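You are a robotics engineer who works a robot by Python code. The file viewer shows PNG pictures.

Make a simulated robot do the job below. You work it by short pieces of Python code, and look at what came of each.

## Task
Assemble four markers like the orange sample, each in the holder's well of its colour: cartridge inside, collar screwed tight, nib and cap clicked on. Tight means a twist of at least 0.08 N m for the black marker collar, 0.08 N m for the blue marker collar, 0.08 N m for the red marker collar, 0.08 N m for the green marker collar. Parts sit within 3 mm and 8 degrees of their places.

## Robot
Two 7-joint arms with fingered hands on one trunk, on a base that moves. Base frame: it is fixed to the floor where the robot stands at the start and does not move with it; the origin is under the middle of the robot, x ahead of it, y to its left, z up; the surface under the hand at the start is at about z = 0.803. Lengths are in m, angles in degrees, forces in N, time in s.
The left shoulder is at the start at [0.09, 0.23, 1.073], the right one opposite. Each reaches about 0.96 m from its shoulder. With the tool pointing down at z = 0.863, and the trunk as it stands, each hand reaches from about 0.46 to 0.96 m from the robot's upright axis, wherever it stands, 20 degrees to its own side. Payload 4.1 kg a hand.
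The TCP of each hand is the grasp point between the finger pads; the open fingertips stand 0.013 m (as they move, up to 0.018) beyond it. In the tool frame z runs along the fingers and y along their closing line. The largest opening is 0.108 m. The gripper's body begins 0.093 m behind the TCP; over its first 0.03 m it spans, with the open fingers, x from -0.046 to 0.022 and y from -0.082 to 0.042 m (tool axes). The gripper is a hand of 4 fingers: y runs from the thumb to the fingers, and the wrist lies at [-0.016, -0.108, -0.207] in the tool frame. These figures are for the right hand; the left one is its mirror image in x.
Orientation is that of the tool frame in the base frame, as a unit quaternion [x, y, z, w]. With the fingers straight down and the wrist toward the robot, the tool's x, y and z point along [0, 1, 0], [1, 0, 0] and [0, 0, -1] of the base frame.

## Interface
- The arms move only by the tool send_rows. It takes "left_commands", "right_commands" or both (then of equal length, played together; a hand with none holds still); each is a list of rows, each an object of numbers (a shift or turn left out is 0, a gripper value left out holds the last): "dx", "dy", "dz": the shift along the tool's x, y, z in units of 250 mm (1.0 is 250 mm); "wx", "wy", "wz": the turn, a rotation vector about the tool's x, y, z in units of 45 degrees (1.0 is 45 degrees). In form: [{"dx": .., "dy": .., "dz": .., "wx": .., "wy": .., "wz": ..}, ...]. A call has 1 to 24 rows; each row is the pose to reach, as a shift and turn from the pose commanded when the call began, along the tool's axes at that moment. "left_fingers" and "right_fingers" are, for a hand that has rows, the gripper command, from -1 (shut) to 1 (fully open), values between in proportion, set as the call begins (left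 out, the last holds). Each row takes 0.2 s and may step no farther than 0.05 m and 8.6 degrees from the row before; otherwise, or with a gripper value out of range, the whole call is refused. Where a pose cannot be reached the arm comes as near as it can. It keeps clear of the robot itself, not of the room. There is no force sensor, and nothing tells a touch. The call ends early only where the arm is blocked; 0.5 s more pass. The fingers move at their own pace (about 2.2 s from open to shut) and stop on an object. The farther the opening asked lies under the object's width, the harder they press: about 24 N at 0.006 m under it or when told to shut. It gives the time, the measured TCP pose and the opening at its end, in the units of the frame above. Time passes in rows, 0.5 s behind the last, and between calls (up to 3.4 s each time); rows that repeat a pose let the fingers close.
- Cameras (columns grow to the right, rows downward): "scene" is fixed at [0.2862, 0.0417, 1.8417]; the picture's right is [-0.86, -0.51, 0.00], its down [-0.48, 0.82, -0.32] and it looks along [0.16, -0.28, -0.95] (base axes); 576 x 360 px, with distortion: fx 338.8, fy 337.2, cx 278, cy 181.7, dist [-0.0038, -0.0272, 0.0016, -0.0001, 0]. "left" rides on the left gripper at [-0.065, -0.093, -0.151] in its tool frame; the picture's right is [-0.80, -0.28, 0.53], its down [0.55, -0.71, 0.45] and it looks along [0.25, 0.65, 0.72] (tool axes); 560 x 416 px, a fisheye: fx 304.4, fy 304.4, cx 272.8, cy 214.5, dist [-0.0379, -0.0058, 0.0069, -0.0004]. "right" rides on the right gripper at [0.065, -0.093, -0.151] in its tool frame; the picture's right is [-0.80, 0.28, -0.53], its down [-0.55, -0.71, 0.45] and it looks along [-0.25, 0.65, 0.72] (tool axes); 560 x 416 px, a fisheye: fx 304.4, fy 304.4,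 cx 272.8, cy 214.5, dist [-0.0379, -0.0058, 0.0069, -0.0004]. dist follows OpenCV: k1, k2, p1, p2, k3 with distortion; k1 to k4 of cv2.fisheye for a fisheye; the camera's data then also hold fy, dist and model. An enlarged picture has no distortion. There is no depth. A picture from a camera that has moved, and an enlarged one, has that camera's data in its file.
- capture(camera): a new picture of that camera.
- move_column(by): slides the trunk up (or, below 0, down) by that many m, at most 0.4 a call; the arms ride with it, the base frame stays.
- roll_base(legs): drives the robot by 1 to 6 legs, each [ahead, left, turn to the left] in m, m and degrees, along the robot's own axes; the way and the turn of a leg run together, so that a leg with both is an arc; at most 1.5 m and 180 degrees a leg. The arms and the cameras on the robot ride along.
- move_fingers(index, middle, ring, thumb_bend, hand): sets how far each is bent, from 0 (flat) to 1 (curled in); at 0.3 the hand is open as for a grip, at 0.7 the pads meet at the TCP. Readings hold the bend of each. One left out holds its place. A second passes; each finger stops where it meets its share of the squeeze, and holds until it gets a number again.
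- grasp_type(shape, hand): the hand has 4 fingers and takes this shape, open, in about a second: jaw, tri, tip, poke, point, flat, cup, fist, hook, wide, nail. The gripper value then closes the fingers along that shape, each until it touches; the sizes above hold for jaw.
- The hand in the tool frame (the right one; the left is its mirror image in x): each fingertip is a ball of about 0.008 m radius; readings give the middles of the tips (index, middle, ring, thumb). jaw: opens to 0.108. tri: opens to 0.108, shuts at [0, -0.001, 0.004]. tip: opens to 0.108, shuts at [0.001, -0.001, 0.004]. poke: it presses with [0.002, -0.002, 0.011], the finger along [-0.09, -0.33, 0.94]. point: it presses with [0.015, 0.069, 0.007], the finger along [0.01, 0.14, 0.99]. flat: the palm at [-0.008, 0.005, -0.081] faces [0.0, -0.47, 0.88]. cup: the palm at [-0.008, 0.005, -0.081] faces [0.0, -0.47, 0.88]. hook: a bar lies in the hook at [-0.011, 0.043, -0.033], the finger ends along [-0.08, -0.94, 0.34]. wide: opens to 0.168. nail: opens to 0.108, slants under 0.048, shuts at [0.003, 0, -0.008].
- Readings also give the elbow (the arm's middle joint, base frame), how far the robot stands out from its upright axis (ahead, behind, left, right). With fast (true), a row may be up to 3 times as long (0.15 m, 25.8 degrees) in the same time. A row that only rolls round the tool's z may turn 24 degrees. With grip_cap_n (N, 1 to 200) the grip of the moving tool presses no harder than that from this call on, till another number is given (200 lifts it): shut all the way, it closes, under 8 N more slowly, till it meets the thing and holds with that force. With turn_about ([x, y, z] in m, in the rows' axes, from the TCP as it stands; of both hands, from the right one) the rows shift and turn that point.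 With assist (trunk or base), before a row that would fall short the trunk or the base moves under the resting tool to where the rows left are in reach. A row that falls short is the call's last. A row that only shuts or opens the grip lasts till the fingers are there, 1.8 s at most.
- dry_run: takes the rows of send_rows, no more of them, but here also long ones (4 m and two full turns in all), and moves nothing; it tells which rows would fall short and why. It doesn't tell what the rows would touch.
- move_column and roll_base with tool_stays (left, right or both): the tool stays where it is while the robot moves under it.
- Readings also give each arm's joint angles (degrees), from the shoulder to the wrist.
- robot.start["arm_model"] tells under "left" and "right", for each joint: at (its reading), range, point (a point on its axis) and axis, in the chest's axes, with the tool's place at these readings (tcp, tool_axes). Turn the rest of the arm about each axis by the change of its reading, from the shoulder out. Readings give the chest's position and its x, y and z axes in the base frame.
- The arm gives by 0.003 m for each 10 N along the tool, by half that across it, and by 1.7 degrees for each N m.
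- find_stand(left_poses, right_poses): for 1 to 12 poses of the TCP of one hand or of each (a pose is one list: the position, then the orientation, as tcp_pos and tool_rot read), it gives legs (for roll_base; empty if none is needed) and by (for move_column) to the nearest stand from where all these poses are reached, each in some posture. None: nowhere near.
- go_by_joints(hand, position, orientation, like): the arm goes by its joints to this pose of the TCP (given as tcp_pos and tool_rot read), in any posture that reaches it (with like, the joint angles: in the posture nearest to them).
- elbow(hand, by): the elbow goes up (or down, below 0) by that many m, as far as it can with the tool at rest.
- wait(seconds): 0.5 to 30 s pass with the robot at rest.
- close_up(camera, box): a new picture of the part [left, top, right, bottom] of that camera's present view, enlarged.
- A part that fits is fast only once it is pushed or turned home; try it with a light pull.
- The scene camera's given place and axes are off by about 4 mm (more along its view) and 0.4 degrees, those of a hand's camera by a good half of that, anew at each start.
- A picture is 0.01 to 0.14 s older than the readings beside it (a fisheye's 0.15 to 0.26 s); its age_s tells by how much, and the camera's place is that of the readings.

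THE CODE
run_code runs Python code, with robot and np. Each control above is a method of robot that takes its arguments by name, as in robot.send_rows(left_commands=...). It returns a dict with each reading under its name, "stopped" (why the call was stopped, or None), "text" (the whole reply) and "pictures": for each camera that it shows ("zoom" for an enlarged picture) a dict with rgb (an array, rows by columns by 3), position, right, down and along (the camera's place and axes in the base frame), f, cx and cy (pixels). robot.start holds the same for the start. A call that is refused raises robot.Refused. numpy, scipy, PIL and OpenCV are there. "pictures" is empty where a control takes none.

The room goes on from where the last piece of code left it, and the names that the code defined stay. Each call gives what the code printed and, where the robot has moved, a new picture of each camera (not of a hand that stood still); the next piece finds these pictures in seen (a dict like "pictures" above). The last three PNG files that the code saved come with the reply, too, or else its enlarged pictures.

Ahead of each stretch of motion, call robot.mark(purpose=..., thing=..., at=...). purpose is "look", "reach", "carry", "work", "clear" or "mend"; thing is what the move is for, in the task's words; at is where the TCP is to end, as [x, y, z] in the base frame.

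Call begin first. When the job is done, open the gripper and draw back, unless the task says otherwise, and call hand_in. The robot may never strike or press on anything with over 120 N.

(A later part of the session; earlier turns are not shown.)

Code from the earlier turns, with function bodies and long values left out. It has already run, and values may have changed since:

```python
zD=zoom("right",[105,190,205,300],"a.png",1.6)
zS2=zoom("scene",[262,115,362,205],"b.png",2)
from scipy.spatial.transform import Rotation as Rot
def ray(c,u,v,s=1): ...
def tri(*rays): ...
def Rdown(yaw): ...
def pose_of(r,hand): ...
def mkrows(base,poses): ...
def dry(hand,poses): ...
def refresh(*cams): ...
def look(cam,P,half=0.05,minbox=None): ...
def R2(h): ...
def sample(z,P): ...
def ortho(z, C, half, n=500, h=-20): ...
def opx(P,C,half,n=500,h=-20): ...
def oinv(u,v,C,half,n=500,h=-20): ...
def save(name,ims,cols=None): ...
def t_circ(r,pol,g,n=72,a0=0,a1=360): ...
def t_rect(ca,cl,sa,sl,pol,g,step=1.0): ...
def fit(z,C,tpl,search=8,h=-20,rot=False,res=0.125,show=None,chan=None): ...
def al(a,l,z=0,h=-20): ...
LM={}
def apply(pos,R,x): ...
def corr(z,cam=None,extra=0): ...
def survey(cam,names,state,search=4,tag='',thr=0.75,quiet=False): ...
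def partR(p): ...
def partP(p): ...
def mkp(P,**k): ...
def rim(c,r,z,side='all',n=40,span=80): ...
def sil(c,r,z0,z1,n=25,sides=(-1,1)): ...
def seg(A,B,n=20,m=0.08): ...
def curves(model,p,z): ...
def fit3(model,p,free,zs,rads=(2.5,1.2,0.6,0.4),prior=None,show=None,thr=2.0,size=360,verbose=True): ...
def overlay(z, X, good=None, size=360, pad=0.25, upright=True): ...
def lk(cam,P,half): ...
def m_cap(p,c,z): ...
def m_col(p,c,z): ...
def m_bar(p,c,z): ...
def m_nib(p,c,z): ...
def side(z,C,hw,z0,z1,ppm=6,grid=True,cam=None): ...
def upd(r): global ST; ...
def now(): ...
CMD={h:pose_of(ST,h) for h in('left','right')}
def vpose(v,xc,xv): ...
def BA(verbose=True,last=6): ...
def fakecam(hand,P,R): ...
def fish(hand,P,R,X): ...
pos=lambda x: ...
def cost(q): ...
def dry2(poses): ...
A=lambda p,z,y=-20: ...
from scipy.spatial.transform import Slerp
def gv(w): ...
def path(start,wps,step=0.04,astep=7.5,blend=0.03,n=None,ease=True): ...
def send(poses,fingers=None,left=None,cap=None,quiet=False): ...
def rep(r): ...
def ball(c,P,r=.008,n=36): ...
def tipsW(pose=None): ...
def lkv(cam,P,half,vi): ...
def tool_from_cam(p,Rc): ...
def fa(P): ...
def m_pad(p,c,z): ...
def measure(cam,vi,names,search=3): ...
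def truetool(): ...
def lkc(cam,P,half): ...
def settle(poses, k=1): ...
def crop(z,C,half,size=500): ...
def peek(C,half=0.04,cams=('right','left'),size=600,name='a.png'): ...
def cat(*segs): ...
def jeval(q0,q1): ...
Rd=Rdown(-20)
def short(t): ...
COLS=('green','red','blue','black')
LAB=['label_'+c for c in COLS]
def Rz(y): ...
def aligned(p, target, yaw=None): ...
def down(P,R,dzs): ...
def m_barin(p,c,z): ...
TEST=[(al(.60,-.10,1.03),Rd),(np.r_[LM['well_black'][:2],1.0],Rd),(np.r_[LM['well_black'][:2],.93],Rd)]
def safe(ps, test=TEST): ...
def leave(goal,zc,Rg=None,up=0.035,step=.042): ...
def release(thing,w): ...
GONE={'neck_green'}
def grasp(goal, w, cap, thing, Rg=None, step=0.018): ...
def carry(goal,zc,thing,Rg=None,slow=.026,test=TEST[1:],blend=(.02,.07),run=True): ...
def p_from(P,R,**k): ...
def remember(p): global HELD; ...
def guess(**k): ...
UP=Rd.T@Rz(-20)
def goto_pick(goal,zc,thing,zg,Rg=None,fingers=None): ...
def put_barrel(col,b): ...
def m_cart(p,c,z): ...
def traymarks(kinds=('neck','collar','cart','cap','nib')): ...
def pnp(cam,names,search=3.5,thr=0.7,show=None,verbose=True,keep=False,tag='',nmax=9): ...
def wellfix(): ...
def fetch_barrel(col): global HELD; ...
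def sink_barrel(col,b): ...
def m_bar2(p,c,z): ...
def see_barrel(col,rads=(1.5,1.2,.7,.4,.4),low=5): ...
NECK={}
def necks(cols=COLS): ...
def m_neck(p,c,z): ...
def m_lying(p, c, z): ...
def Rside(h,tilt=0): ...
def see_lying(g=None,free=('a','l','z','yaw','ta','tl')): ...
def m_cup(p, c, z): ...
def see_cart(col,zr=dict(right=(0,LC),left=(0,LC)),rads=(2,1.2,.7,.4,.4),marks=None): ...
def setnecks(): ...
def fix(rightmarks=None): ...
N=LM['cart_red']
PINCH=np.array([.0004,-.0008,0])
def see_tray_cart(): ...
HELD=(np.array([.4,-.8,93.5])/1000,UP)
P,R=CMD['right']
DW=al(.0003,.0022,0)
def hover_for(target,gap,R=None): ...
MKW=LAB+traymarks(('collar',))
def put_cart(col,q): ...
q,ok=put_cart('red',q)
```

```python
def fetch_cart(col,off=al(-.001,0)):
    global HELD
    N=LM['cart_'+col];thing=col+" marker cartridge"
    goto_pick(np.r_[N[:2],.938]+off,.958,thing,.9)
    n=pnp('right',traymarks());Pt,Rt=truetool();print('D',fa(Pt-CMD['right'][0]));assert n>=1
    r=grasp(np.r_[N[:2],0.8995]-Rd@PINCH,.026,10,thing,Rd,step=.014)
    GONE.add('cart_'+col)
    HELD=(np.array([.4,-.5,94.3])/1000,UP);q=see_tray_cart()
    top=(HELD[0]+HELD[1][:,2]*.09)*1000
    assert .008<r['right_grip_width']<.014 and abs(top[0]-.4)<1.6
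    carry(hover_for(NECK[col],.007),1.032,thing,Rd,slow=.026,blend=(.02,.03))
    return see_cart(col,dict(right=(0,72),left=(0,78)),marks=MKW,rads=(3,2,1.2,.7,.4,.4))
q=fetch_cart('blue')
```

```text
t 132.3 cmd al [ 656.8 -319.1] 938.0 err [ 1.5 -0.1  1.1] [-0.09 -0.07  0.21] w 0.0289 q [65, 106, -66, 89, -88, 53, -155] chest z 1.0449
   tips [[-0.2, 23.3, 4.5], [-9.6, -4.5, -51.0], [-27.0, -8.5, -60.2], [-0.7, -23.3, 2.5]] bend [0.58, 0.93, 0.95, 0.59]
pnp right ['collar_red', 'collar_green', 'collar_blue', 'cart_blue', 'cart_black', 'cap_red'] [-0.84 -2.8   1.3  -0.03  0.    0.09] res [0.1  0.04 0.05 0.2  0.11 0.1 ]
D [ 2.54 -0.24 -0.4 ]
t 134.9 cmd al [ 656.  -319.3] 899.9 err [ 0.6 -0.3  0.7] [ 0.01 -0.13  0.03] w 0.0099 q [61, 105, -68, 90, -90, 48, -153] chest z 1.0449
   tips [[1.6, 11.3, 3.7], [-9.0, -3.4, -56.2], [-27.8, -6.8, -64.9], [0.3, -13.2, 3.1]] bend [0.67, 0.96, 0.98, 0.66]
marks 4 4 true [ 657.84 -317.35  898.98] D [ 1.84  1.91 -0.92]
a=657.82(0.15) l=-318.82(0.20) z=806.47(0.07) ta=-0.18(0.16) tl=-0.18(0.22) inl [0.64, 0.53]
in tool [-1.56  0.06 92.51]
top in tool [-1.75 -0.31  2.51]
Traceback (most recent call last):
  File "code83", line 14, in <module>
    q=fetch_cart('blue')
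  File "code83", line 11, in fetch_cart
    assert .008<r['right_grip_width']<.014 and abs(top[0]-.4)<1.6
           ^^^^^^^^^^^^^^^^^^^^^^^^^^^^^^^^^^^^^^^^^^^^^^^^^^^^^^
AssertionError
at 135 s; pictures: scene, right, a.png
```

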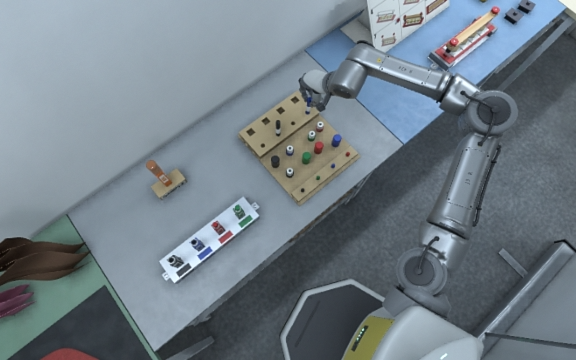

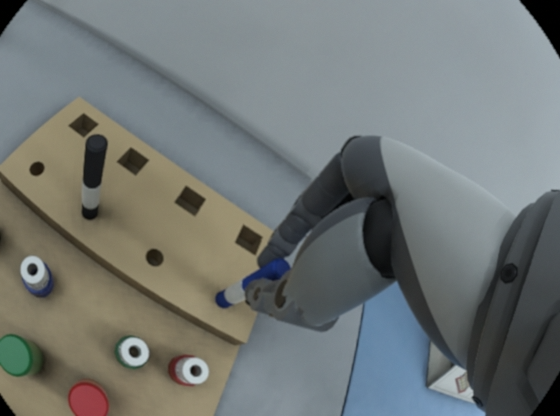

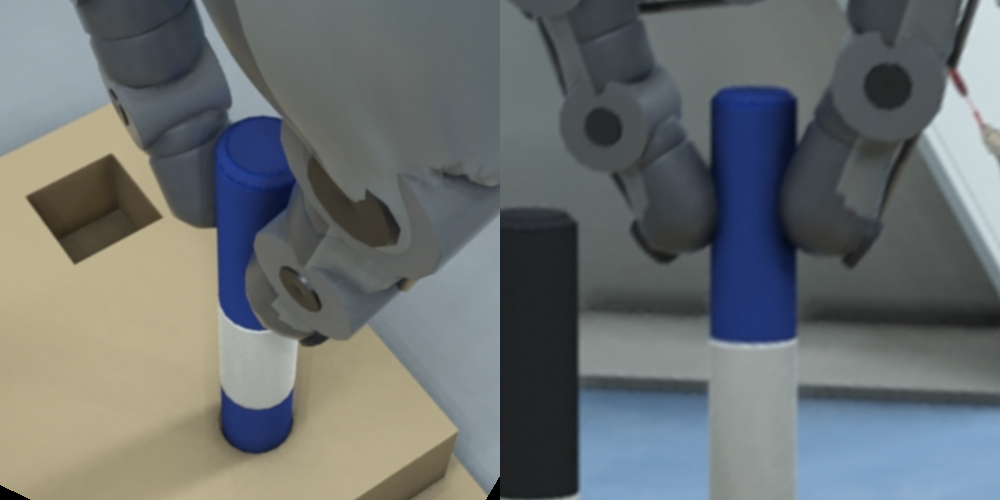

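```python
P,R=CMD['right'];N=LM['cart_blue']
robot.mark(purpose="mend",thing="blue marker cartridge",at=(P+al(0,-.0022)).tolist())
send([(P,R),(P,R),(P+al(0,-.0022),R),(P+al(0,-.0022),R)],gv(.022),quiet=True)
def offset_in_tool(P):
    Pt,Rt=fix(traymarks());e=Rt.T@(P-Pt)*1000;print('part in tool',np.round(e,2));return e
e=offset_in_tool(N)
if abs(e[0]-.5)<.9:
    r=send([CMD['right']],-1,cap=10);q=see_tray_cart()
```

```text
marks 5 4 true [ 657.55 -318.85  899.02] D [ 1.54  2.61 -0.88]
part in tool [-0.3   0.22 24.87]
t 138.3 cmd al [ 656.  -321.5] 899.9 err [ 0.   1.1 -1.2] [ 0.01 -0.13  0.03] w 0.0092 q [61, 106, -68, 90, -90, 48, -153] chest z 1.0449
   tips [[0.3, 12.3, 3.7], [-9.4, -3.3, -57.7], [-27.3, -8.0, -65.7], [-0.2, -13.1, 2.6]] bend [0.66, 0.97, 0.99, 0.67]
marks 5 4 true [ 657.31 -318.9   898.85] D [ 1.31  2.55 -1.05]
a=657.88(0.15) l=-319.12(0.20) z=806.03(0.07) ta=-0.25(0.15) tl=0.74(0.21) inl [0.67, 0.57]
in tool [-0.37  0.61 92.82]
top in tool [0.95 0.17 2.83]
at 138 s; pictures: scene, a.png
```

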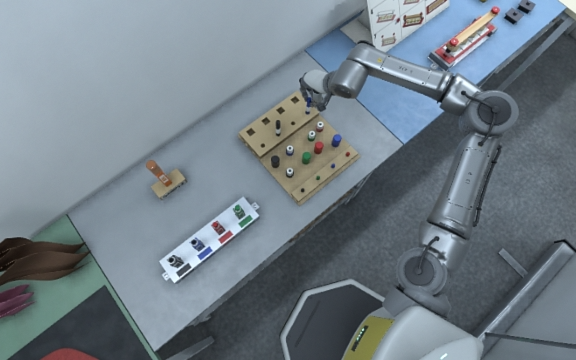

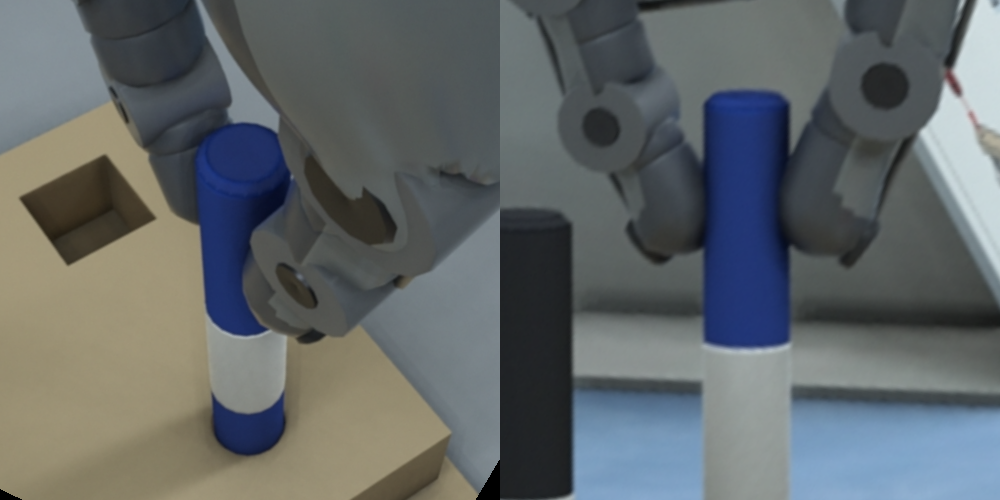

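```python
carry(hover_for(NECK['blue'],.007),1.032,"blue marker cartridge",Rd,slow=.026,blend=(.02,.03))
q=see_cart('blue',dict(right=(0,72),left=(0,78)),marks=MKW,rads=(3,2,1.2,.7,.4,.4))
```

```text
t 143.6 cmd al [516.4 223.5] 1010.0 err [-1.1 -1.4 -0.2] [0.   0.   0.05] w 0.0091 q [102, 43, -68, 93, -109, 100, -93] chest z 1.0429
   tips [[0.3, 12.3, 3.7], [-9.0, -2.1, -63.0], [-26.5, -5.4, -70.5], [-0.2, -13.1, 2.6]] bend [0.66, 1.0, 1.0, 0.66]
marks 8 4 true [ 515.9   225.93 1009.35] D [-0.48  2.4  -0.61]
a=514.88(0.09) l=226.35(0.10) z=916.12(0.05) ta=1.03(0.10) tl=0.44(0.12) inl [0.81, 0.58]
in tool [ 0.38 -1.05 93.23]
off neck [-2.41  0.99  5.98]
at 144 s; pictures: scene, right, a.png
```

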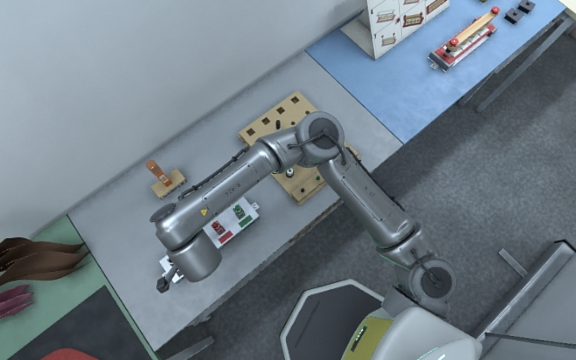

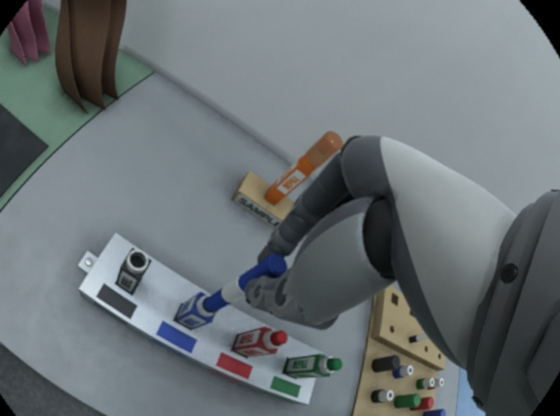

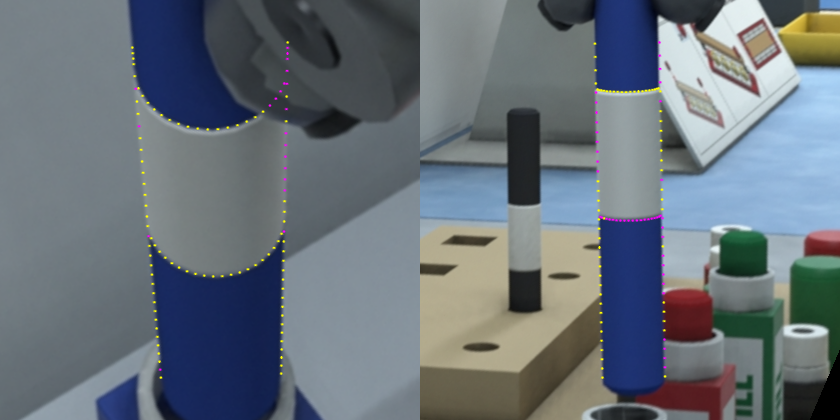

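```python
DSET=np.array([.7,1.3])   # settled offset at the wells, mm
def relax(k=.7):
    d=fa(truetool()[0]-CMD['right'][0])[:2];e=(d-DSET)*k;return al(e[0]/1000,e[1]/1000)
def put_cart(col,q):
    Nk=NECK[col];Pa,Ra=aligned(q,Nk+[0,0,.003]+relax());thing=col+" marker cartridge"
    robot.mark(purpose="carry",thing=thing,at=[Pa[0],Pa[1],.9255])
    send(down(Pa,Ra,[-1,0,2,4.5,7,7.3]),quiet=True)
    q=see_cart(col,dict(right=(10,72),left=(8,78)),marks=MKW)
    if q['z']-Nk[2]*1000>-2.5 or min(q['inl'])<.45: print('NOT IN');return q,False
    Pa,Ra=aligned(q,partP(q)*[0,0,1]+Nk*[1,1,0]);D=(truetool()[0][2]-.9255)*1000
    send(path(CMD['right'],[(Pa-[0,0,.01],Ra),(Pa-[0,0,D/1000],Ra)],step=.014,blend=.004))
    release(thing,.030)
    peek(Nk+[0,0,.015],.04,cams=('left','right'),size=400,name='c.png');return q,True
q,ok=put_cart('blue',q)
```

```text
marks 8 4 true [ 516.86  223.25 1001.51] D [0.57 0.67 1.84]
a=516.73(0.11) l=225.05(0.16) z=907.43(0.08) ta=0.41(0.11) tl=-0.51(0.19) inl [0.47, 0.62]
in tool [ 1.1  -1.77 94.08]
off neck [-0.56 -0.31 -2.71]
t 147.4 cmd al [516.2 223.7] 923.7 err [1.1 0.6 1.2] [0.2  0.24 0.04] w 0.0091 q [96, 41, -72, 98, -116, 96, -86] chest z 1.0429
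   tips [[0.3, 12.3, 3.7], [-9.0, -2.1, -63.0], [-26.5, -5.4, -70.5], [-0.2, -13.1, 2.6]] bend [0.66, 1.0, 1.0, 0.66]
at 149 s; pictures: scene, right, a.png, c.png
```

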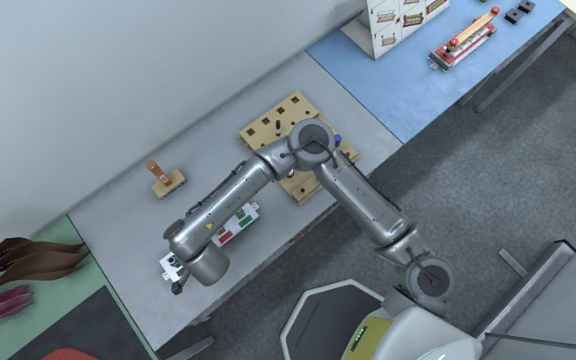

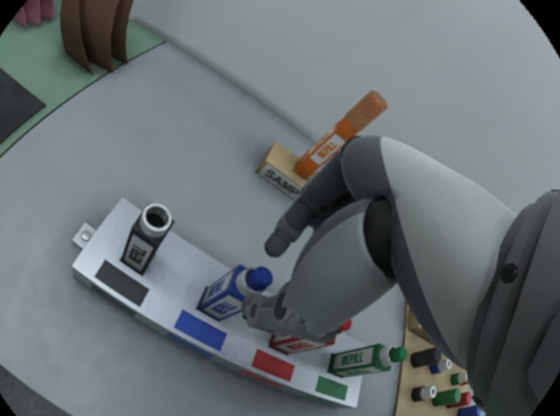

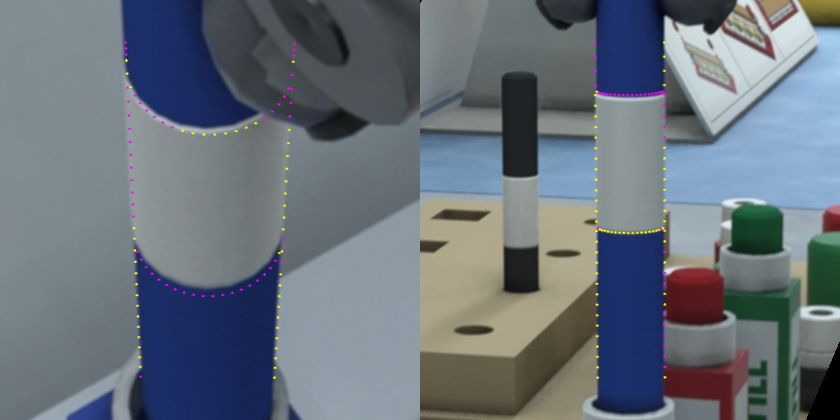

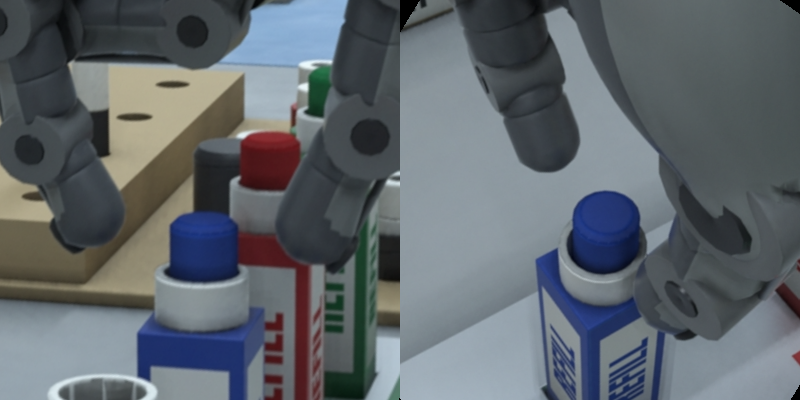

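```python
DT=al(.0013,.0009,-.0005)   # usual offset of the true hand at the tray
def reach_round(N,zg,zc,thing,grip,w,Rg=None,zin=None):
    Rg=Rd if Rg is None else Rg
    goal=np.r_[N[:2],zg]-Rg@grip-DT;P,R=CMD['right'];zin=zg+.035 if zin is None else zin
    p1=path((P,R),[(np.r_[P[:2],zc],R),(np.r_[goal[:2],zc],Rg),(np.r_[goal[:2],zin],Rg)],step=.044,blend=[.015,.025])
    ps=settle(p1+path(p1[-1],[(goal,Rg)],step=.014,ease=False))
    assert len(ps)<=24,len(ps)
    assert safe(ps,[(np.r_[goal[:2],1.0],Rg)]+TEST)
    robot.mark(purpose="reach",thing=thing,at=goal.tolist())
    return send(ps,gv(w))
def centre(N,zg,grip,tol=(.6,1.0,.8),marks=None):
    for k in range(3):
        Pt,Rt=fix(marks or traymarks());e=Rt.T@(np.r_[N[:2],zg]-Pt)*1000-grip*1000;print('off grip',np.round(e,2))
        if (np.abs(e)<np.array(tol)*(1+.4*k)).all(): return True
        if np.abs(e).max()>5: return False
        P,R=CMD['right'];send([(P+Rt@e/1000,R)]*2,quiet=True)
    return False
N=LM['cart_black'];thing="black marker cartridge"
reach_round(N,.8995,.958,thing,PINCH,.028)
assert centre(N,.8995,PINCH,(.7,1.5,2.))
r=send([CMD['right']],-1,cap=10);GONE.add('cart_black')
HELD=(np.array([.4,-.5,94.])/1000,UP);q=see_tray_cart()
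top=(HELD[0]+HELD[1][:,2]*.09)*1000
assert .008<r['right_grip_width']<.014 and abs(top[0]-.4)<1.5
carry(hover_for(NECK['black'],.007)+al(.001,0),1.032,thing,Rd,slow=.026,blend=(.02,.03))
q=see_cart('black',dict(right=(0,72),left=(0,78)),marks=MKW,rads=(3,2,1.2,.7,.4,.4))
```

```text
t 153.6 cmd al [ 657.3 -190.4] 900.0 err [ 0.7 -0.3 -2.1] [-0.03 -0.16  0.05] w 0.0263 q [72, 94, -68, 98, -104, 61, -132] chest z 1.0435
   tips [[-0.2, 21.5, 5.2], [-9.8, -3.3, -51.2], [-27.2, -8.6, -59.4], [-0.8, -22.3, 2.7]] bend [0.59, 0.93, 0.95, 0.6]
marks 3 4 true [ 658.26 -189.16  898.76] D [ 1.01  1.24 -1.24]
off grip [-0.33  0.29 -0.74]
t 155.1 cmd al [ 657.3 -190.4] 900.0 err [ 0.4 -0.2 -2.2] [-0.03 -0.16  0.05] w 0.0112 q [72, 94, -68, 98, -104, 61, -132] chest z 1.0434
   tips [[1.0, 9.3, 3.6], [-9.2, -3.5, -56.5], [-26.8, -7.9, -63.2], [0.7, -15.1, 3.6]] bend [0.68, 0.96, 0.98, 0.64]
marks 3 4 true [ 658.05 -188.74  898.66] D [ 0.8   1.66 -1.34]
a=657.97(0.15) l=-189.04(0.20) z=806.10(0.06) ta=-1.03(0.15) tl=0.10(0.21) inl [0.57, 0.74]
in tool [-0.56 -0.12 92.55]
top in tool [-0.15 -1.7   2.57]
t 160.3 cmd al [518.1 299. ] 1009.6 err [ 1.2  0.3 -0.7] [-0.09 -0.07  0.05] w 0.0101 q [106, 32, -70, 79, -110, 98, -94] chest z 1.044
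   tips [[1.0, 9.3, 3.6], [-8.6, -3.0, -63.4], [-27.2, -3.7, -70.4], [0.7, -15.1, 3.6]] bend [0.68, 1.0, 1.0, 0.65]
marks 8 4 true [ 518.47  300.45 1009.16] D [ 0.38  1.49 -0.45]
a=518.00(0.09) l=299.77(0.12) z=915.71(0.05) ta=-0.35(0.09) tl=0.30(0.13) inl [0.74, 0.91]
in tool [-0.85 -0.79 93.45]
off neck [ 0.74 -0.83  5.65]
at 160 s; pictures: scene, right, a.png
```

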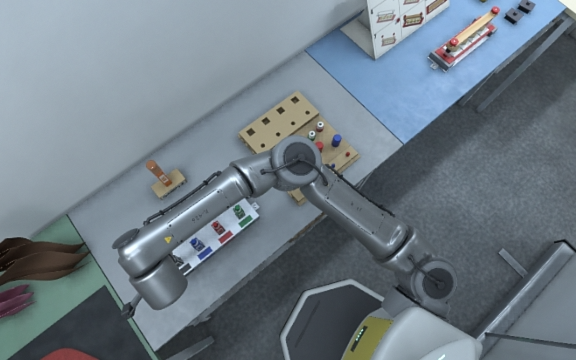

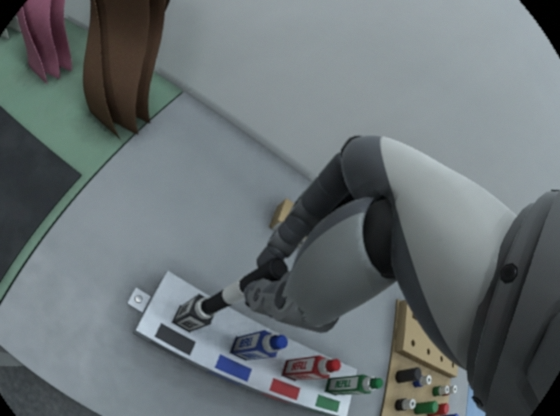

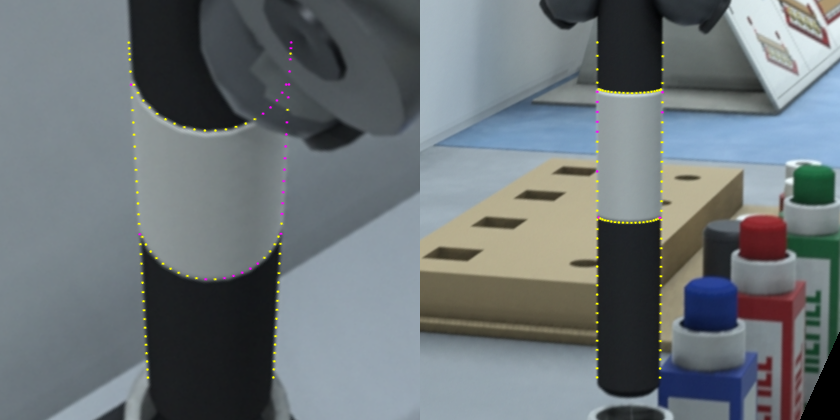

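```python
q,ok=put_cart('black',q)
```

```text
marks 8 4 true [518.   301.41 999.84] D [0.3  1.97 0.18]
a=512.58(0.12) l=302.02(0.17) z=906.61(0.06) ta=3.06(0.12) tl=-0.67(0.16) inl [0.45, 0.81]
in tool [ 0.12 -4.91 93.26]
off neck [-4.68  1.42 -3.46]
t 163.9 cmd al [517.4 299.1] 925.5 err [-0.4 -1.7 -0.4] [-0.   -0.14  0.05] w 0.0086 q [100, 30, -75, 85, -116, 94, -87] chest z 1.044
   tips [[2.3, 10.4, 4.8], [-9.1, -2.5, -63.7], [-27.2, -3.7, -70.4], [0.7, -14.1, 2.9]] bend [0.67, 1.0, 1.0, 0.65]
at 166 s; pictures: scene, right, a.png, c.png
```

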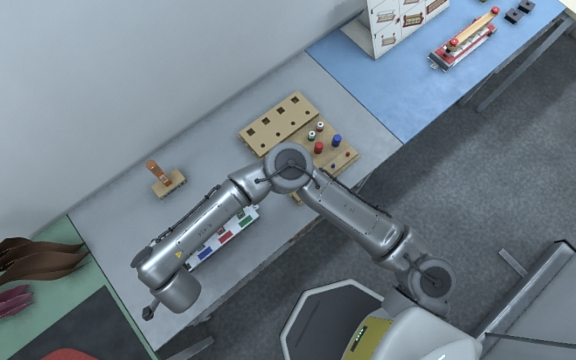

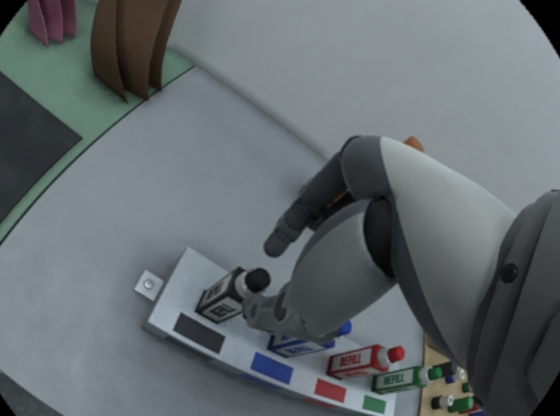

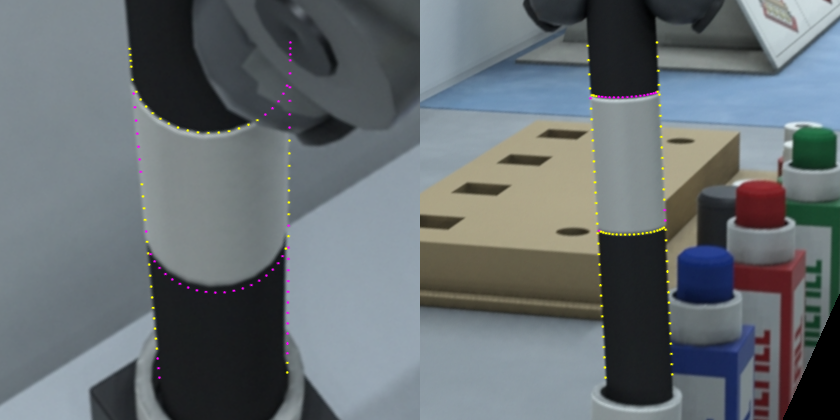

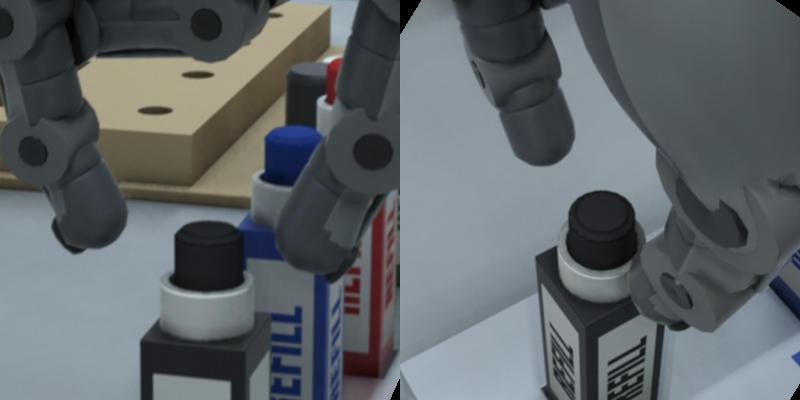

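```python
def hand_balls(w):
    y=w/2+8;B=[]
    for x in(9.5,-10): B+=[(x,y,3.5,9),(x,y+12,-11,11),(x,y+15,-30,10)]
    B+=[(-2,-y,3,9.5),(-3,-y-6,-17,12),(-6,-y-8,-35,14),(-10,-y-14,-55,22),(-27,0,-35,10),(-27,12,-35,10),(-27,25,-36,10)]
    return np.array(B,float)
OBJ=dict(cap=(13.7,.8060,.8507),collar=(13,.8060,.840),nib=(6,.818,.840))
def clearance(P,R,w,skip,gone):
    B=hand_balls(w);C=P+B[:,:3]@R.T/1000;best=(99,'')
    for k in LM:
        kind=k.split('_')[0]
        if kind not in OBJ or k==skip or k in gone: continue
        r,z0,z1=OBJ[kind];dr=np.maximum(np.linalg.norm(C[:,:2]-LM[k][:2],axis=1)*1000-r,0);dz=np.maximum(C[:,2]-z1,0)*1000
        best=min(best,((np.hypot(dr,dz)-B[:,3]).min(),k))
    a=C[:,:2]@R2(-20)*1000
    d=np.hypot(np.maximum(634-a[:,0],0),np.maximum(C[:,2]*1000-826,0))-B[:,3];best=min(best,(d.min(),'step'))
    return best
gone=set()
for col in COLS:
    k='collar_'+col;print(k,fa(LM[k]),[(y,round(clearance(np.r_[LM[k][:2],.821],Rdown(y),35,k,gone)[0],1),clearance(np.r_[LM[k][:2],.821],Rdown(y),35,k,gone)[1]) for y in(25,10,-5,-20,-35,-50,-65,-80)]);gone.add(k)
for col in COLS:
    k='cap_'+col;print(k,fa(LM[k]),[(y,round(clearance(np.r_[LM[k][:2],.838],Rdown(y),40,k,gone|{'nib_'+c for c in COLS})[0],1)) for y in(10,-5,-20,-35,-50)]);gone.add(k)
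Pst=al(.6,-.02,1.0);print('step edge',fa(tri(ray(corr(zS2,'scene'),165,331,2),ray(corr(zD,'right'),597,5,1.6))[0]))
for col in COLS:
    w=LM['well_'+col]
    for y0 in(30,45,60):
        print(col,y0,short(dry('right',[A(w,.98),A(LM['collar_'+col],.95),A(w,.96,y0),A(w,.918,y0)]+[A(w,.917,y) for y in range(0,-241,-20)]))[:150])
```

```text
collar_green [ 584.11 -273.14  839.91] [(25, np.float64(6.4), 'step'), (10, np.float64(2.8), 'step'), (-5, np.float64(1.6), 'step'), (-20, np.float64(-1.2), 'cap_red'), (-35, np.float64(-6.6), 'cap_red'), (-50, np.float64(-7.5), 'cap_red'), (-65, np.float64(-8.6), 'collar_red'), (-80, np.float64(-11.0), 'collar_red')]
collar_red [ 592.4  -317.31  839.91] [(25, np.float64(-1.0), 'step'), (10, np.float64(-3.7), 'step'), (-5, np.float64(-4.4), 'step'), (-20, np.float64(-3.7), 'step'), (-35, np.float64(-4.3), 'step'), (-50, np.float64(-3.6), 'step'), (-65, np.float64(-0.7), 'step'), (-80, np.float64(4.8), 'step')]
collar_blue [ 589.73 -182.72  839.91] [(25, np.float64(1.2), 'step'), (10, np.float64(-1.9), 'step'), (-5, np.float64(-2.9), 'step'), (-20, np.float64(-2.0), 'step'), (-35, np.float64(-2.8), 'step'), (-50, np.float64(-1.7), 'step'), (-65, np.float64(1.6), 'step'), (-80, np.float64(7.3), 'step')]
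collar_black [ 529.98 -131.94  839.91] [(25, np.float64(-0.8), 'cap_black'), (10, np.float64(-6.7), 'cap_black'), (-5, np.float64(-4.1), 'cap_black'), (-20, np.float64(-6.8), 'cap_black'), (-35, np.float64(-2.7), 'cap_black'), (-50, np.float64(6.0), 'cap_black'), (-65, np.float64(12.5), 'cap_green'), (-80, np.float64(9.4), 'cap_green')]
cap_green [ 532.34 -203.79  806.  ] [(10, np.float64(20.2)), (-5, np.float64(17.5)), (-20, np.float64(16.9)), (-35, np.float64(15.7)), (-50, np.float64(13.5))]
cap_red [ 534.81 -259.34  806.  ] [(10, np.float64(18.7)), (-5, np.float64(27.2)), (-20, np.float64(24.7)), (-35, np.float64(23.3)), (-50, np.float64(22.0))]
cap_blue [ 516.18 -322.    806.  ] [(10, np.float64(70.5)), (-5, np.float64(69.0)), (-20, np.float64(70.1)), (-35, np.float64(69.1)), (-50, np.float64(70.7))]
cap_black [ 586.97 -118.93  806.  ] [(10, np.float64(10.7)), (-5, np.float64(10.4)), (-20, np.float64(11.8)), (-35, np.float64(10.5)), (-50, np.float64(10.9))]
step edge [632.04 -92.36 827.95]
green 30 right hand would fall short: row 15, 16, 17 (row 15: joint 7 at its end (1 is at the shoulder); short by 0.0 m and 115.0 degrees; another posture of t
green 45 right hand would fall short: row 3, 4, 15, 16, 17 (row 3: joint 7 at its end (1 is at the shoulder); short by 0.006 m and 1.0 degrees; another posture
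green 60 right hand would fall short: row 3, 4, 5, 15, 16, 17 (row 3: joint 7 at its end (1 is at the shoulder); short by 0.136 m and 31.0 degrees; another pos
red 30 right hand would fall short: row 15, 16, 17 (row 15: joint 7 at its end (1 is at the shoulder); short by 0.001 m and 111.0 degrees; another posture of
red 45 right hand would fall short: row 15, 16, 17 (row 15: joint 7 at its end (1 is at the shoulder); short by 0.0 m and 111.0 degrees; another posture of t
red 60 right hand would fall short: row 3, 4, 5, 15, 16, 17 (row 3: joint 7 at its end (1 is at the shoulder); short by 0.117 m and 21.0 degrees; another pos
blue 30 right hand would fall short: row 15, 16, 17 (row 15: joint 7 at its end (1 is at the shoulder); short by 0.001 m and 108.0 degrees; another posture of
blue 45 right hand would fall short: row 15, 16, 17 (row 15: joint 7 at its end (1 is at the shoulder); short by 0.0 m and 108.0 degrees; another posture of t
blue 60 right hand would fall short: row 3, 4, 15, 16, 17 (row 3: joint 7 at its end (1 is at the shoulder); short by 0.063 m and 12.0 degrees; another postur
black 30 right hand would fall short: row 12, 13, 14, 15, 16, 17 (row 12: joint 3, 6 at its end (1 is at the shoulder); short by 0.001 m and 16.0 degrees; anot
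black 45 right hand would fall short: row 12, 13, 14, 15, 16, 17 (row 12: joint 3, 6 at its end (1 is at the shoulder); short by 0.001 m and 16.0 degrees; anot
black 60 right hand would fall short: row 3, 4, 12, 13, 14, 15, 16, 17 (row 3: joint 7 at its end (1 is at the shoulder); short by 0.047 m and 9.0 degrees; ano
at 166 s; pictures: scene
```

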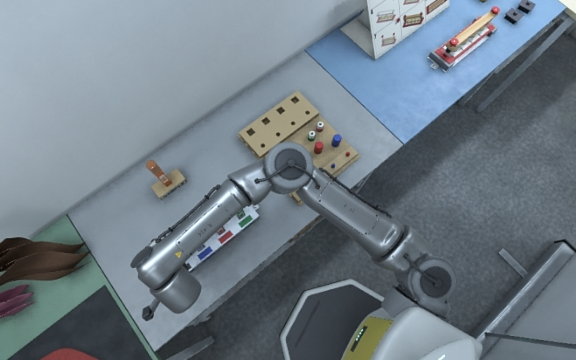

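```python
CY=dict(green=-5,red=-85,blue=-85,black=-62)
for col in COLS:
    c=LM['collar_'+col];y=CY[col];w=LM['well_'+col]
    print(col,short(dry('right',[A(w,.97),A(c,.96,y),A(c,.823,y),A(c,.96,y),A(w,.96,35),A(w,.918,35),A(w,.917,-40),A(w,.917,-120),A(w,.95,-120),A(w,.97,-20)]+TEST)))
```

```text
green every row is in reach
red every row is in reach
blue every row is in reach
black right hand would fall short: row 9 (row 9: joint 3, 6 at its end (1 is at the shoulder); short by 0.011 m and 0.0 degrees; another posture of the arm reaches the last pose; with assist the robot looks for a place from which the ro
at 166 s; pictures: scene
```

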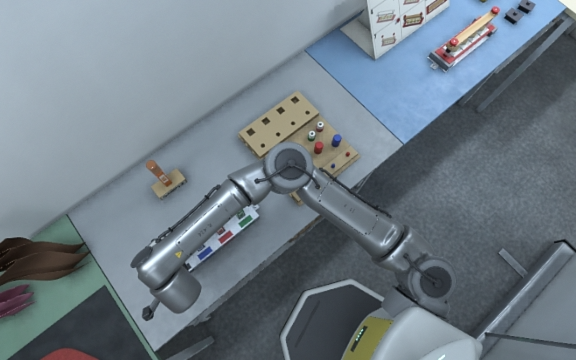

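```python
P,R=CMD['right']
robot.mark(purpose="clear",thing="black marker cartridge",at=[P[0],P[1],.958])
send(path((P,R),[(np.r_[P[:2],.958],R)],step=.02),quiet=True)
col='green';N=LM['collar_'+col];Rg=Rdown(CY[col]);thing=col+" marker collar"
TRI=np.array([0,-.0005,0])
robot.mark(purpose="reach",thing=thing,at=[N[0],N[1],.823])
upd(robot.grasp_type(shape="tri",hand="right"))
def to_tray(N,zh,Rg,grip,w,thing,zg,zc=.96):
    goal=np.r_[N[:2],zh]-Rg@grip-DT;P,R=CMD['right'];sl=Slerp([0,1],Rot.from_matrix([R,Rg]))
    # stay high until past the holder, then sink toward the part
    V=P+(goal-P)*np.clip(((P[:2]@R2(-20))[1]-.02)/((P[:2]-goal[:2])@R2(-20))[1],.15,.8);V[2]=zc
    f=np.linalg.norm((V-P)[:2])/np.linalg.norm((goal-P)[:2])
    wp=([(np.r_[P[:2],zc],R)] if P[2]<zc-.004 else [])+[(V,sl(f).as_matrix()),(goal+[0,0,.03],Rg),(goal,Rg)]
    ps=settle(path((P,R),wp,step=.042,astep=8,blend=[.015,.04,.025][-(len(wp)-1):]))
    assert len(ps)<=24,len(ps)
    assert safe(ps,[(np.r_[goal[:2],zg],Rg),(np.r_[goal[:2],.96],Rg)]+TEST)
    robot.mark(purpose="reach",thing=thing,at=[goal[0],goal[1],zg])
    return send(ps,gv(w))
r=to_tray(N,.868,Rg,TRI,.034,thing,.823)
Pt,Rt=fix(traymarks());print(Rt.T@(N-Pt)*1000)
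print('clearance',clearance(np.r_[N[:2],.823]-Rg@TRI,Rg,33,'collar_green',set()))
peek(N+[0,0,.01],.05,size=500)
```

```text
t 171.9 cmd al [ 583.3 -273.9] 868.5 err [-0.3  0.2 -1.1] [-0.08 -0.08  0.06] w 0.0332 q [63, 112, -77, 106, -86, 37, -161] chest z 1.0442
   tips [[9.5, 24.0, 4.1], [-9.2, 24.5, 4.3], [-26.8, -7.4, -59.0], [-2.1, -25.5, 3.3]] bend [0.57, 0.57, 0.95, 0.58]
marks 8 4 true [ 582.61 -273.09  867.6 ] D [-0.68  0.82 -0.9 ]
[-0.4354  1.4017 27.6857]
clearance (np.float64(3.060886844636533), 'step')
at 172 s; pictures: scene, right, a.png
```

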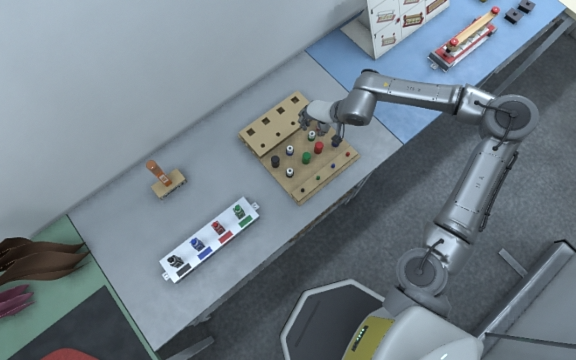

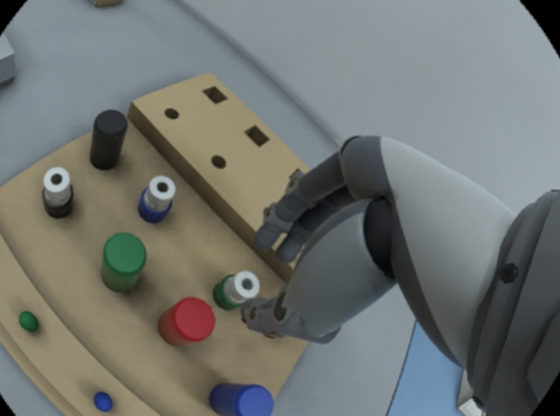

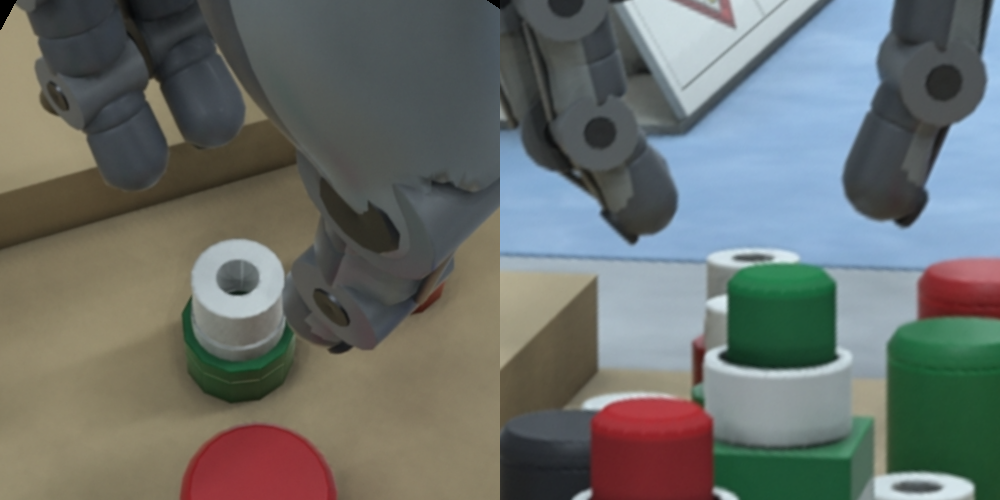

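```python
TRI=np.array([0,.0005,0])
def descend(N,zg,grip,thing,w=None,step=.016):
    Pt,Rt=truetool();P,R=CMD['right'];tgt=P+(np.r_[N[:2],zg]-Rt@grip)-Pt
    robot.mark(purpose="reach",thing=thing,at=tgt.tolist())
    return send(settle(path((P,R),[(np.r_[tgt[:2],P[2]-.01],R),(tgt,R)],step=step,blend=.006)),None if w is None else gv(w),quiet=True)
descend(N,.8225,TRI,thing)
ok=centre(N,.8225,TRI,(.8,1.2,1.2))
peek(N+[0,0,-.01],.045,cams=('right',),size=450,name='b.png')
if ok:
    r=send([CMD['right']],-1,cap=12);GONE.add('collar_green');peek(N+[0,0,-.01],.045,cams=('right','scene'),size=450)
```

```text
marks 8 4 true [ 583.95 -272.98  826.69] D [-0.35  1.11  3.29]
off grip [-0.2  -0.39  4.19]
marks 8 4 true [ 583.06 -272.85  819.53] D [-0.92  1.53  0.32]
off grip [-0.55  0.44 -2.96]
marks 8 4 true [ 583.38 -272.59  820.42] D [-1.16  2.21 -1.75]
off grip [-0.72  0.06 -2.08]
t 175.5 cmd al [ 584.5 -274.8] 822.2 err [-0.4  1.4  0.5] [ 0.08 -0.08  0.06] w 0.0188 q [59, 109, -79, 105, -91, 32, -158] chest z 1.0442
   tips [[10.8, 17.4, 4.0], [-8.9, 15.8, 4.5], [-27.1, -8.4, -61.1], [-0.4, -17.9, 2.8]] bend [0.63, 0.65, 0.96, 0.62]
at 175 s; pictures: scene, right, b.png, a.png
```

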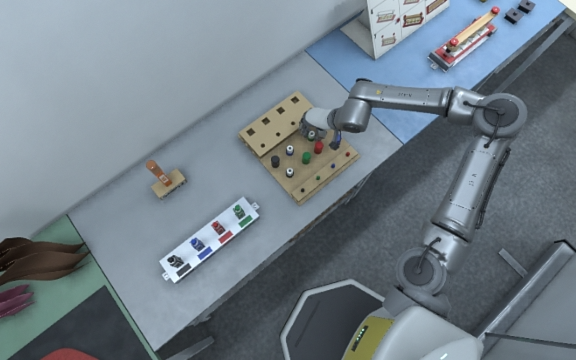

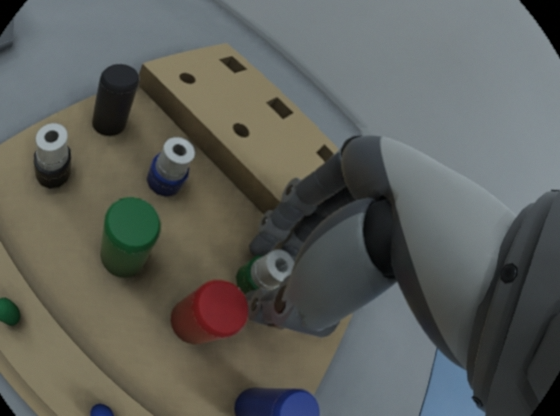

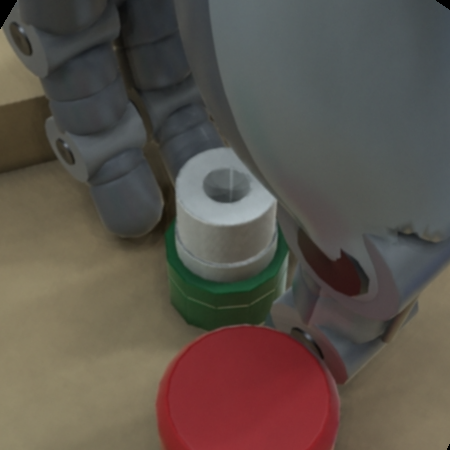

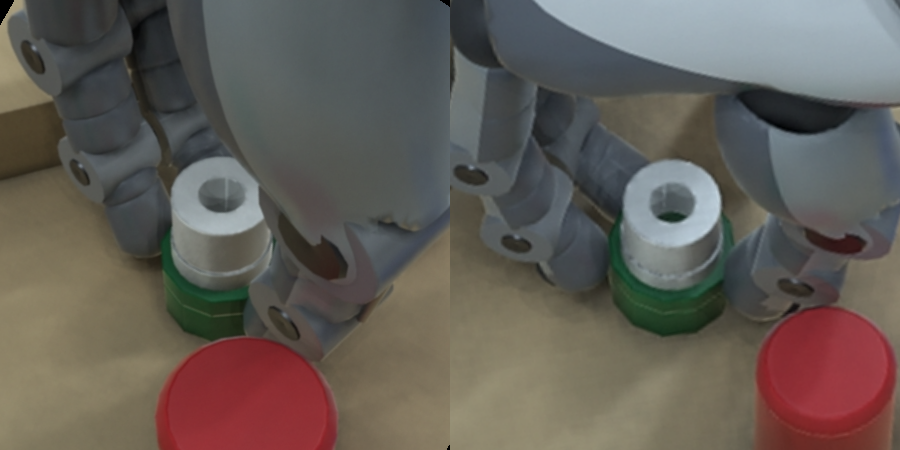

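```python
def settle(poses,k=2):
    P,R=poses[-1];Pp,Rp=poses[-2] if len(poses)>1 else CMD['right']
    d=Pp-P;n=np.linalg.norm(d);f=min(0.15,0.0004/max(n,1e-9))
    return poses[:-1]+[(P+d*f,Slerp([0,1],Rot.from_matrix([R,Rp]))(f).as_matrix())]+[(P,R)]*k
def from_tray(goal,Rg,thing,zc=.965,lift=.055,test=TEST[1:]):
    P,R=CMD['right'];sl=Slerp([0,1],Rot.from_matrix([R,Rg]))
    p1=path((P,R),[(P+[0,0,.012],R)],step=.012,ease=False)
    lp,lg=(P[:2]@R2(-20))[1],(goal[:2]@R2(-20))[1];f=float(np.clip((-.01-lp)/(lg-lp),.2,.7))
    V=P+(goal-P)*f;V[2]=zc
    ps=settle(p1+path(p1[-1],[(P+[0,0,lift+.01],R),(V,sl(f).as_matrix()),(np.r_[goal[:2],zc],Rg),(goal,Rg)],step=.044,astep=8.3,blend=[.012,.04,.012]))
    robot.mark(purpose="carry",thing=thing,at=goal.tolist())
    assert safe(ps[:-2] if len(ps)<=24 else ps[1::2],test)
    if len(ps)>24: send(ps[:len(ps)-24+3],quiet=True);ps=ps[len(ps)-24+3:]
    return send(ps)
# collar: origin at the centre of its lower rim
HC=33.55
def m_col2(p,c,z):
    if z['cam']=='left':
        return [sil(c,9.75,22.5,HC-1,12),rim(c,9.7,HC,'back',20,70),rim(c,4.5,HC,'all',12),rim(c,12.65,0,'front',20,40),rim(c,10.3,16.6,'front',16,50)]
    return [rim(c,4.5,HC,'all',25),rim(c,9.7,HC,'all',30),sil(c,9.75,23,HC-1,8),rim(c,12.65,0,'front',25,80),rim(c,10.3,16.6,'front',25,75)]
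def m_neck2(p,c,z): return [sil(c,9.5,-9,-1.2,14),rim(c,9.5,-10,'front',30,80),rim(c,7.65,0,'front',20,70)]
def see_neck(col,cams=('right','left'),ims=None):
    zs=[lkc(k,NECK[col],0.025) for k in cams]
    q=fit3(m_neck2,mkp(NECK[col]),['a','l'],zs,rads=(2.5,1.5,.8,.5,.4),show=ims,size=330);NECK[col]=partP(q);print('neck off well',fa(NECK[col]-LM['well_'+col]));return q
def see_collar(col,neck=True,rads=(2.5,1.5,.8,.5,.4),marks=None):
    Pt,Rt=fix(marks or LAB+traymarks(('collar','cap')));g=guess();zs=[lkc(c,partP(g)+[0,0,.016],.032) for c in('right','left')];ims=[]
    q=fit3(m_col2,g,['a','l','z','ta','tl'],zs,rads=rads,show=ims,size=330,prior=dict(ta=3,tl=3));remember(q)
    if neck: see_neck(col,ims=ims)
    print('off neck',fa(partP(q)-NECK[col]));save('a.png',ims,4)
    save('b.png',[crop(lkc(c,NECK[col]+[0,0,.012],.05),NECK[col]+[0,0,.012],.04,500) for c in('right','left')]);return q
R35=Rdown(35);HELD=(np.array([0,0,15.5])/1000,UP)
r=from_tray(hover_for(NECK['green'],.017,R35),R35,thing)
q=see_collar('green')
```

```text
t 179.9 cmd al [517.2  72.8] 942.6 err [-0.9  1.3  0.5] [ 0.05 -0.15 -0.03] w 0.0174 q [86, 76, -71, 110, -89, 56, -158] chest z 1.0416
   tips [[10.1, 15.1, 3.7], [-10.0, 15.2, 3.8], [-27.8, -4.0, -71.0], [0.7, -16.5, 2.4]] bend [0.64, 0.65, 1.0, 0.63]
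marks 4 4 true [517.64  75.23 942.09] D [ 0.45  2.44 -0.51]
a=516.96(0.12) l=76.29(0.14) z=925.19(0.04) ta=1.54(0.23) tl=1.76(0.26) inl [0.64, 0.5]
in tool [ 1.17  0.46 16.91]
a=517.51(0.05) l=75.55(0.05) inl [0.62, 0.33]
neck off well [-0.3  -0.18 74.46]
off neck [-0.55  0.75 15.09]
at 180 s; pictures: scene, right, a.png, b.png
```

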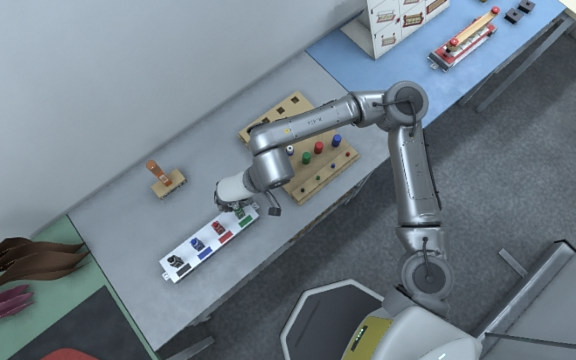

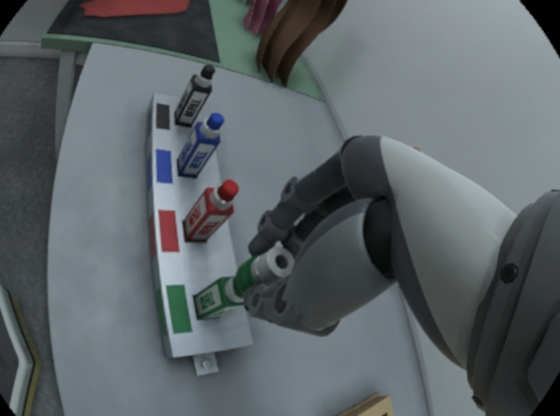

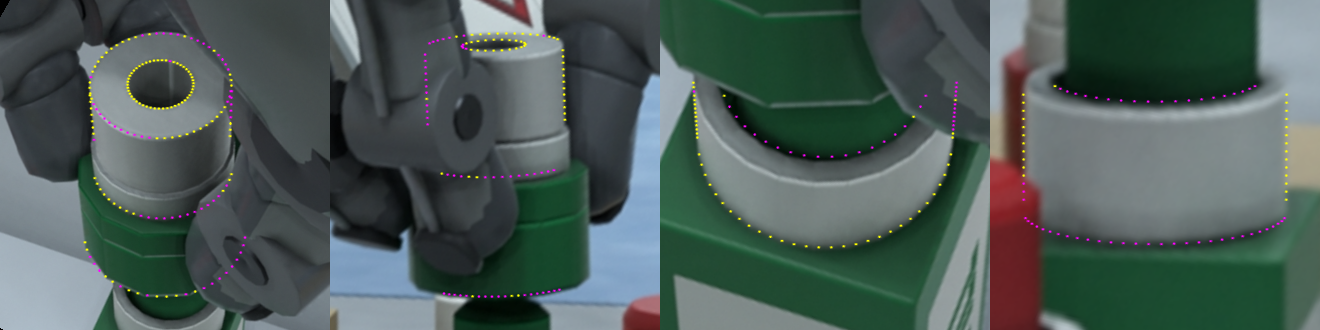

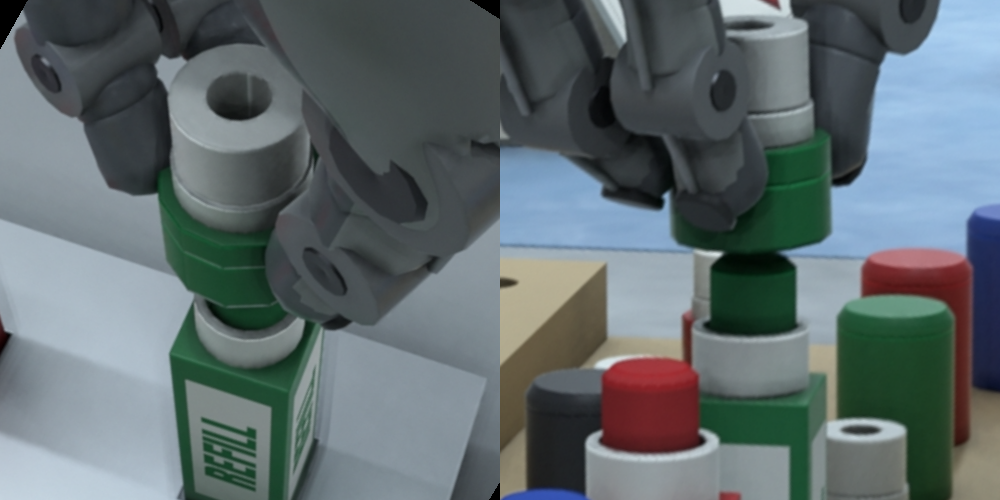

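```python
Nk=NECK['green'];Pa,Ra=aligned(q,Nk+[0,0,.0015]+relax(.5))
robot.mark(purpose="carry",thing=thing,at=(Pa-[0,0,.008]).tolist())
r=send(settle(path(CMD['right'],[(Pa+[0,0,.011],Ra),(Pa,Ra)],step=.006,blend=.002)))
q=see_collar('green',neck=False,rads=(1.5,.8,.5,.4))
```

```text
t 181.6 cmd al [517.2  72.1] 929.0 err [ 0.5  1.3 -1. ] [ 0.01  0.03 -0.03] w 0.0172 q [84, 77, -71, 112, -92, 53, -157] chest z 1.0416
   tips [[10.1, 15.1, 3.7], [-10.0, 15.2, 3.8], [-27.8, -4.0, -71.0], [0.7, -16.5, 2.4]] bend [0.64, 0.65, 1.0, 0.63]
marks 4 4 true [517.15  73.15 928.77] D [-0.02  1.06 -0.21]
a=517.60(0.12) l=74.94(0.16) z=911.43(0.04) ta=-0.51(0.22) tl=-0.30(0.28) inl [0.61, 0.53]
in tool [ 0.78  1.02 17.39]
off neck [ 0.09 -0.6   1.33]
at 182 s; pictures: scene, right, a.png, b.png
```

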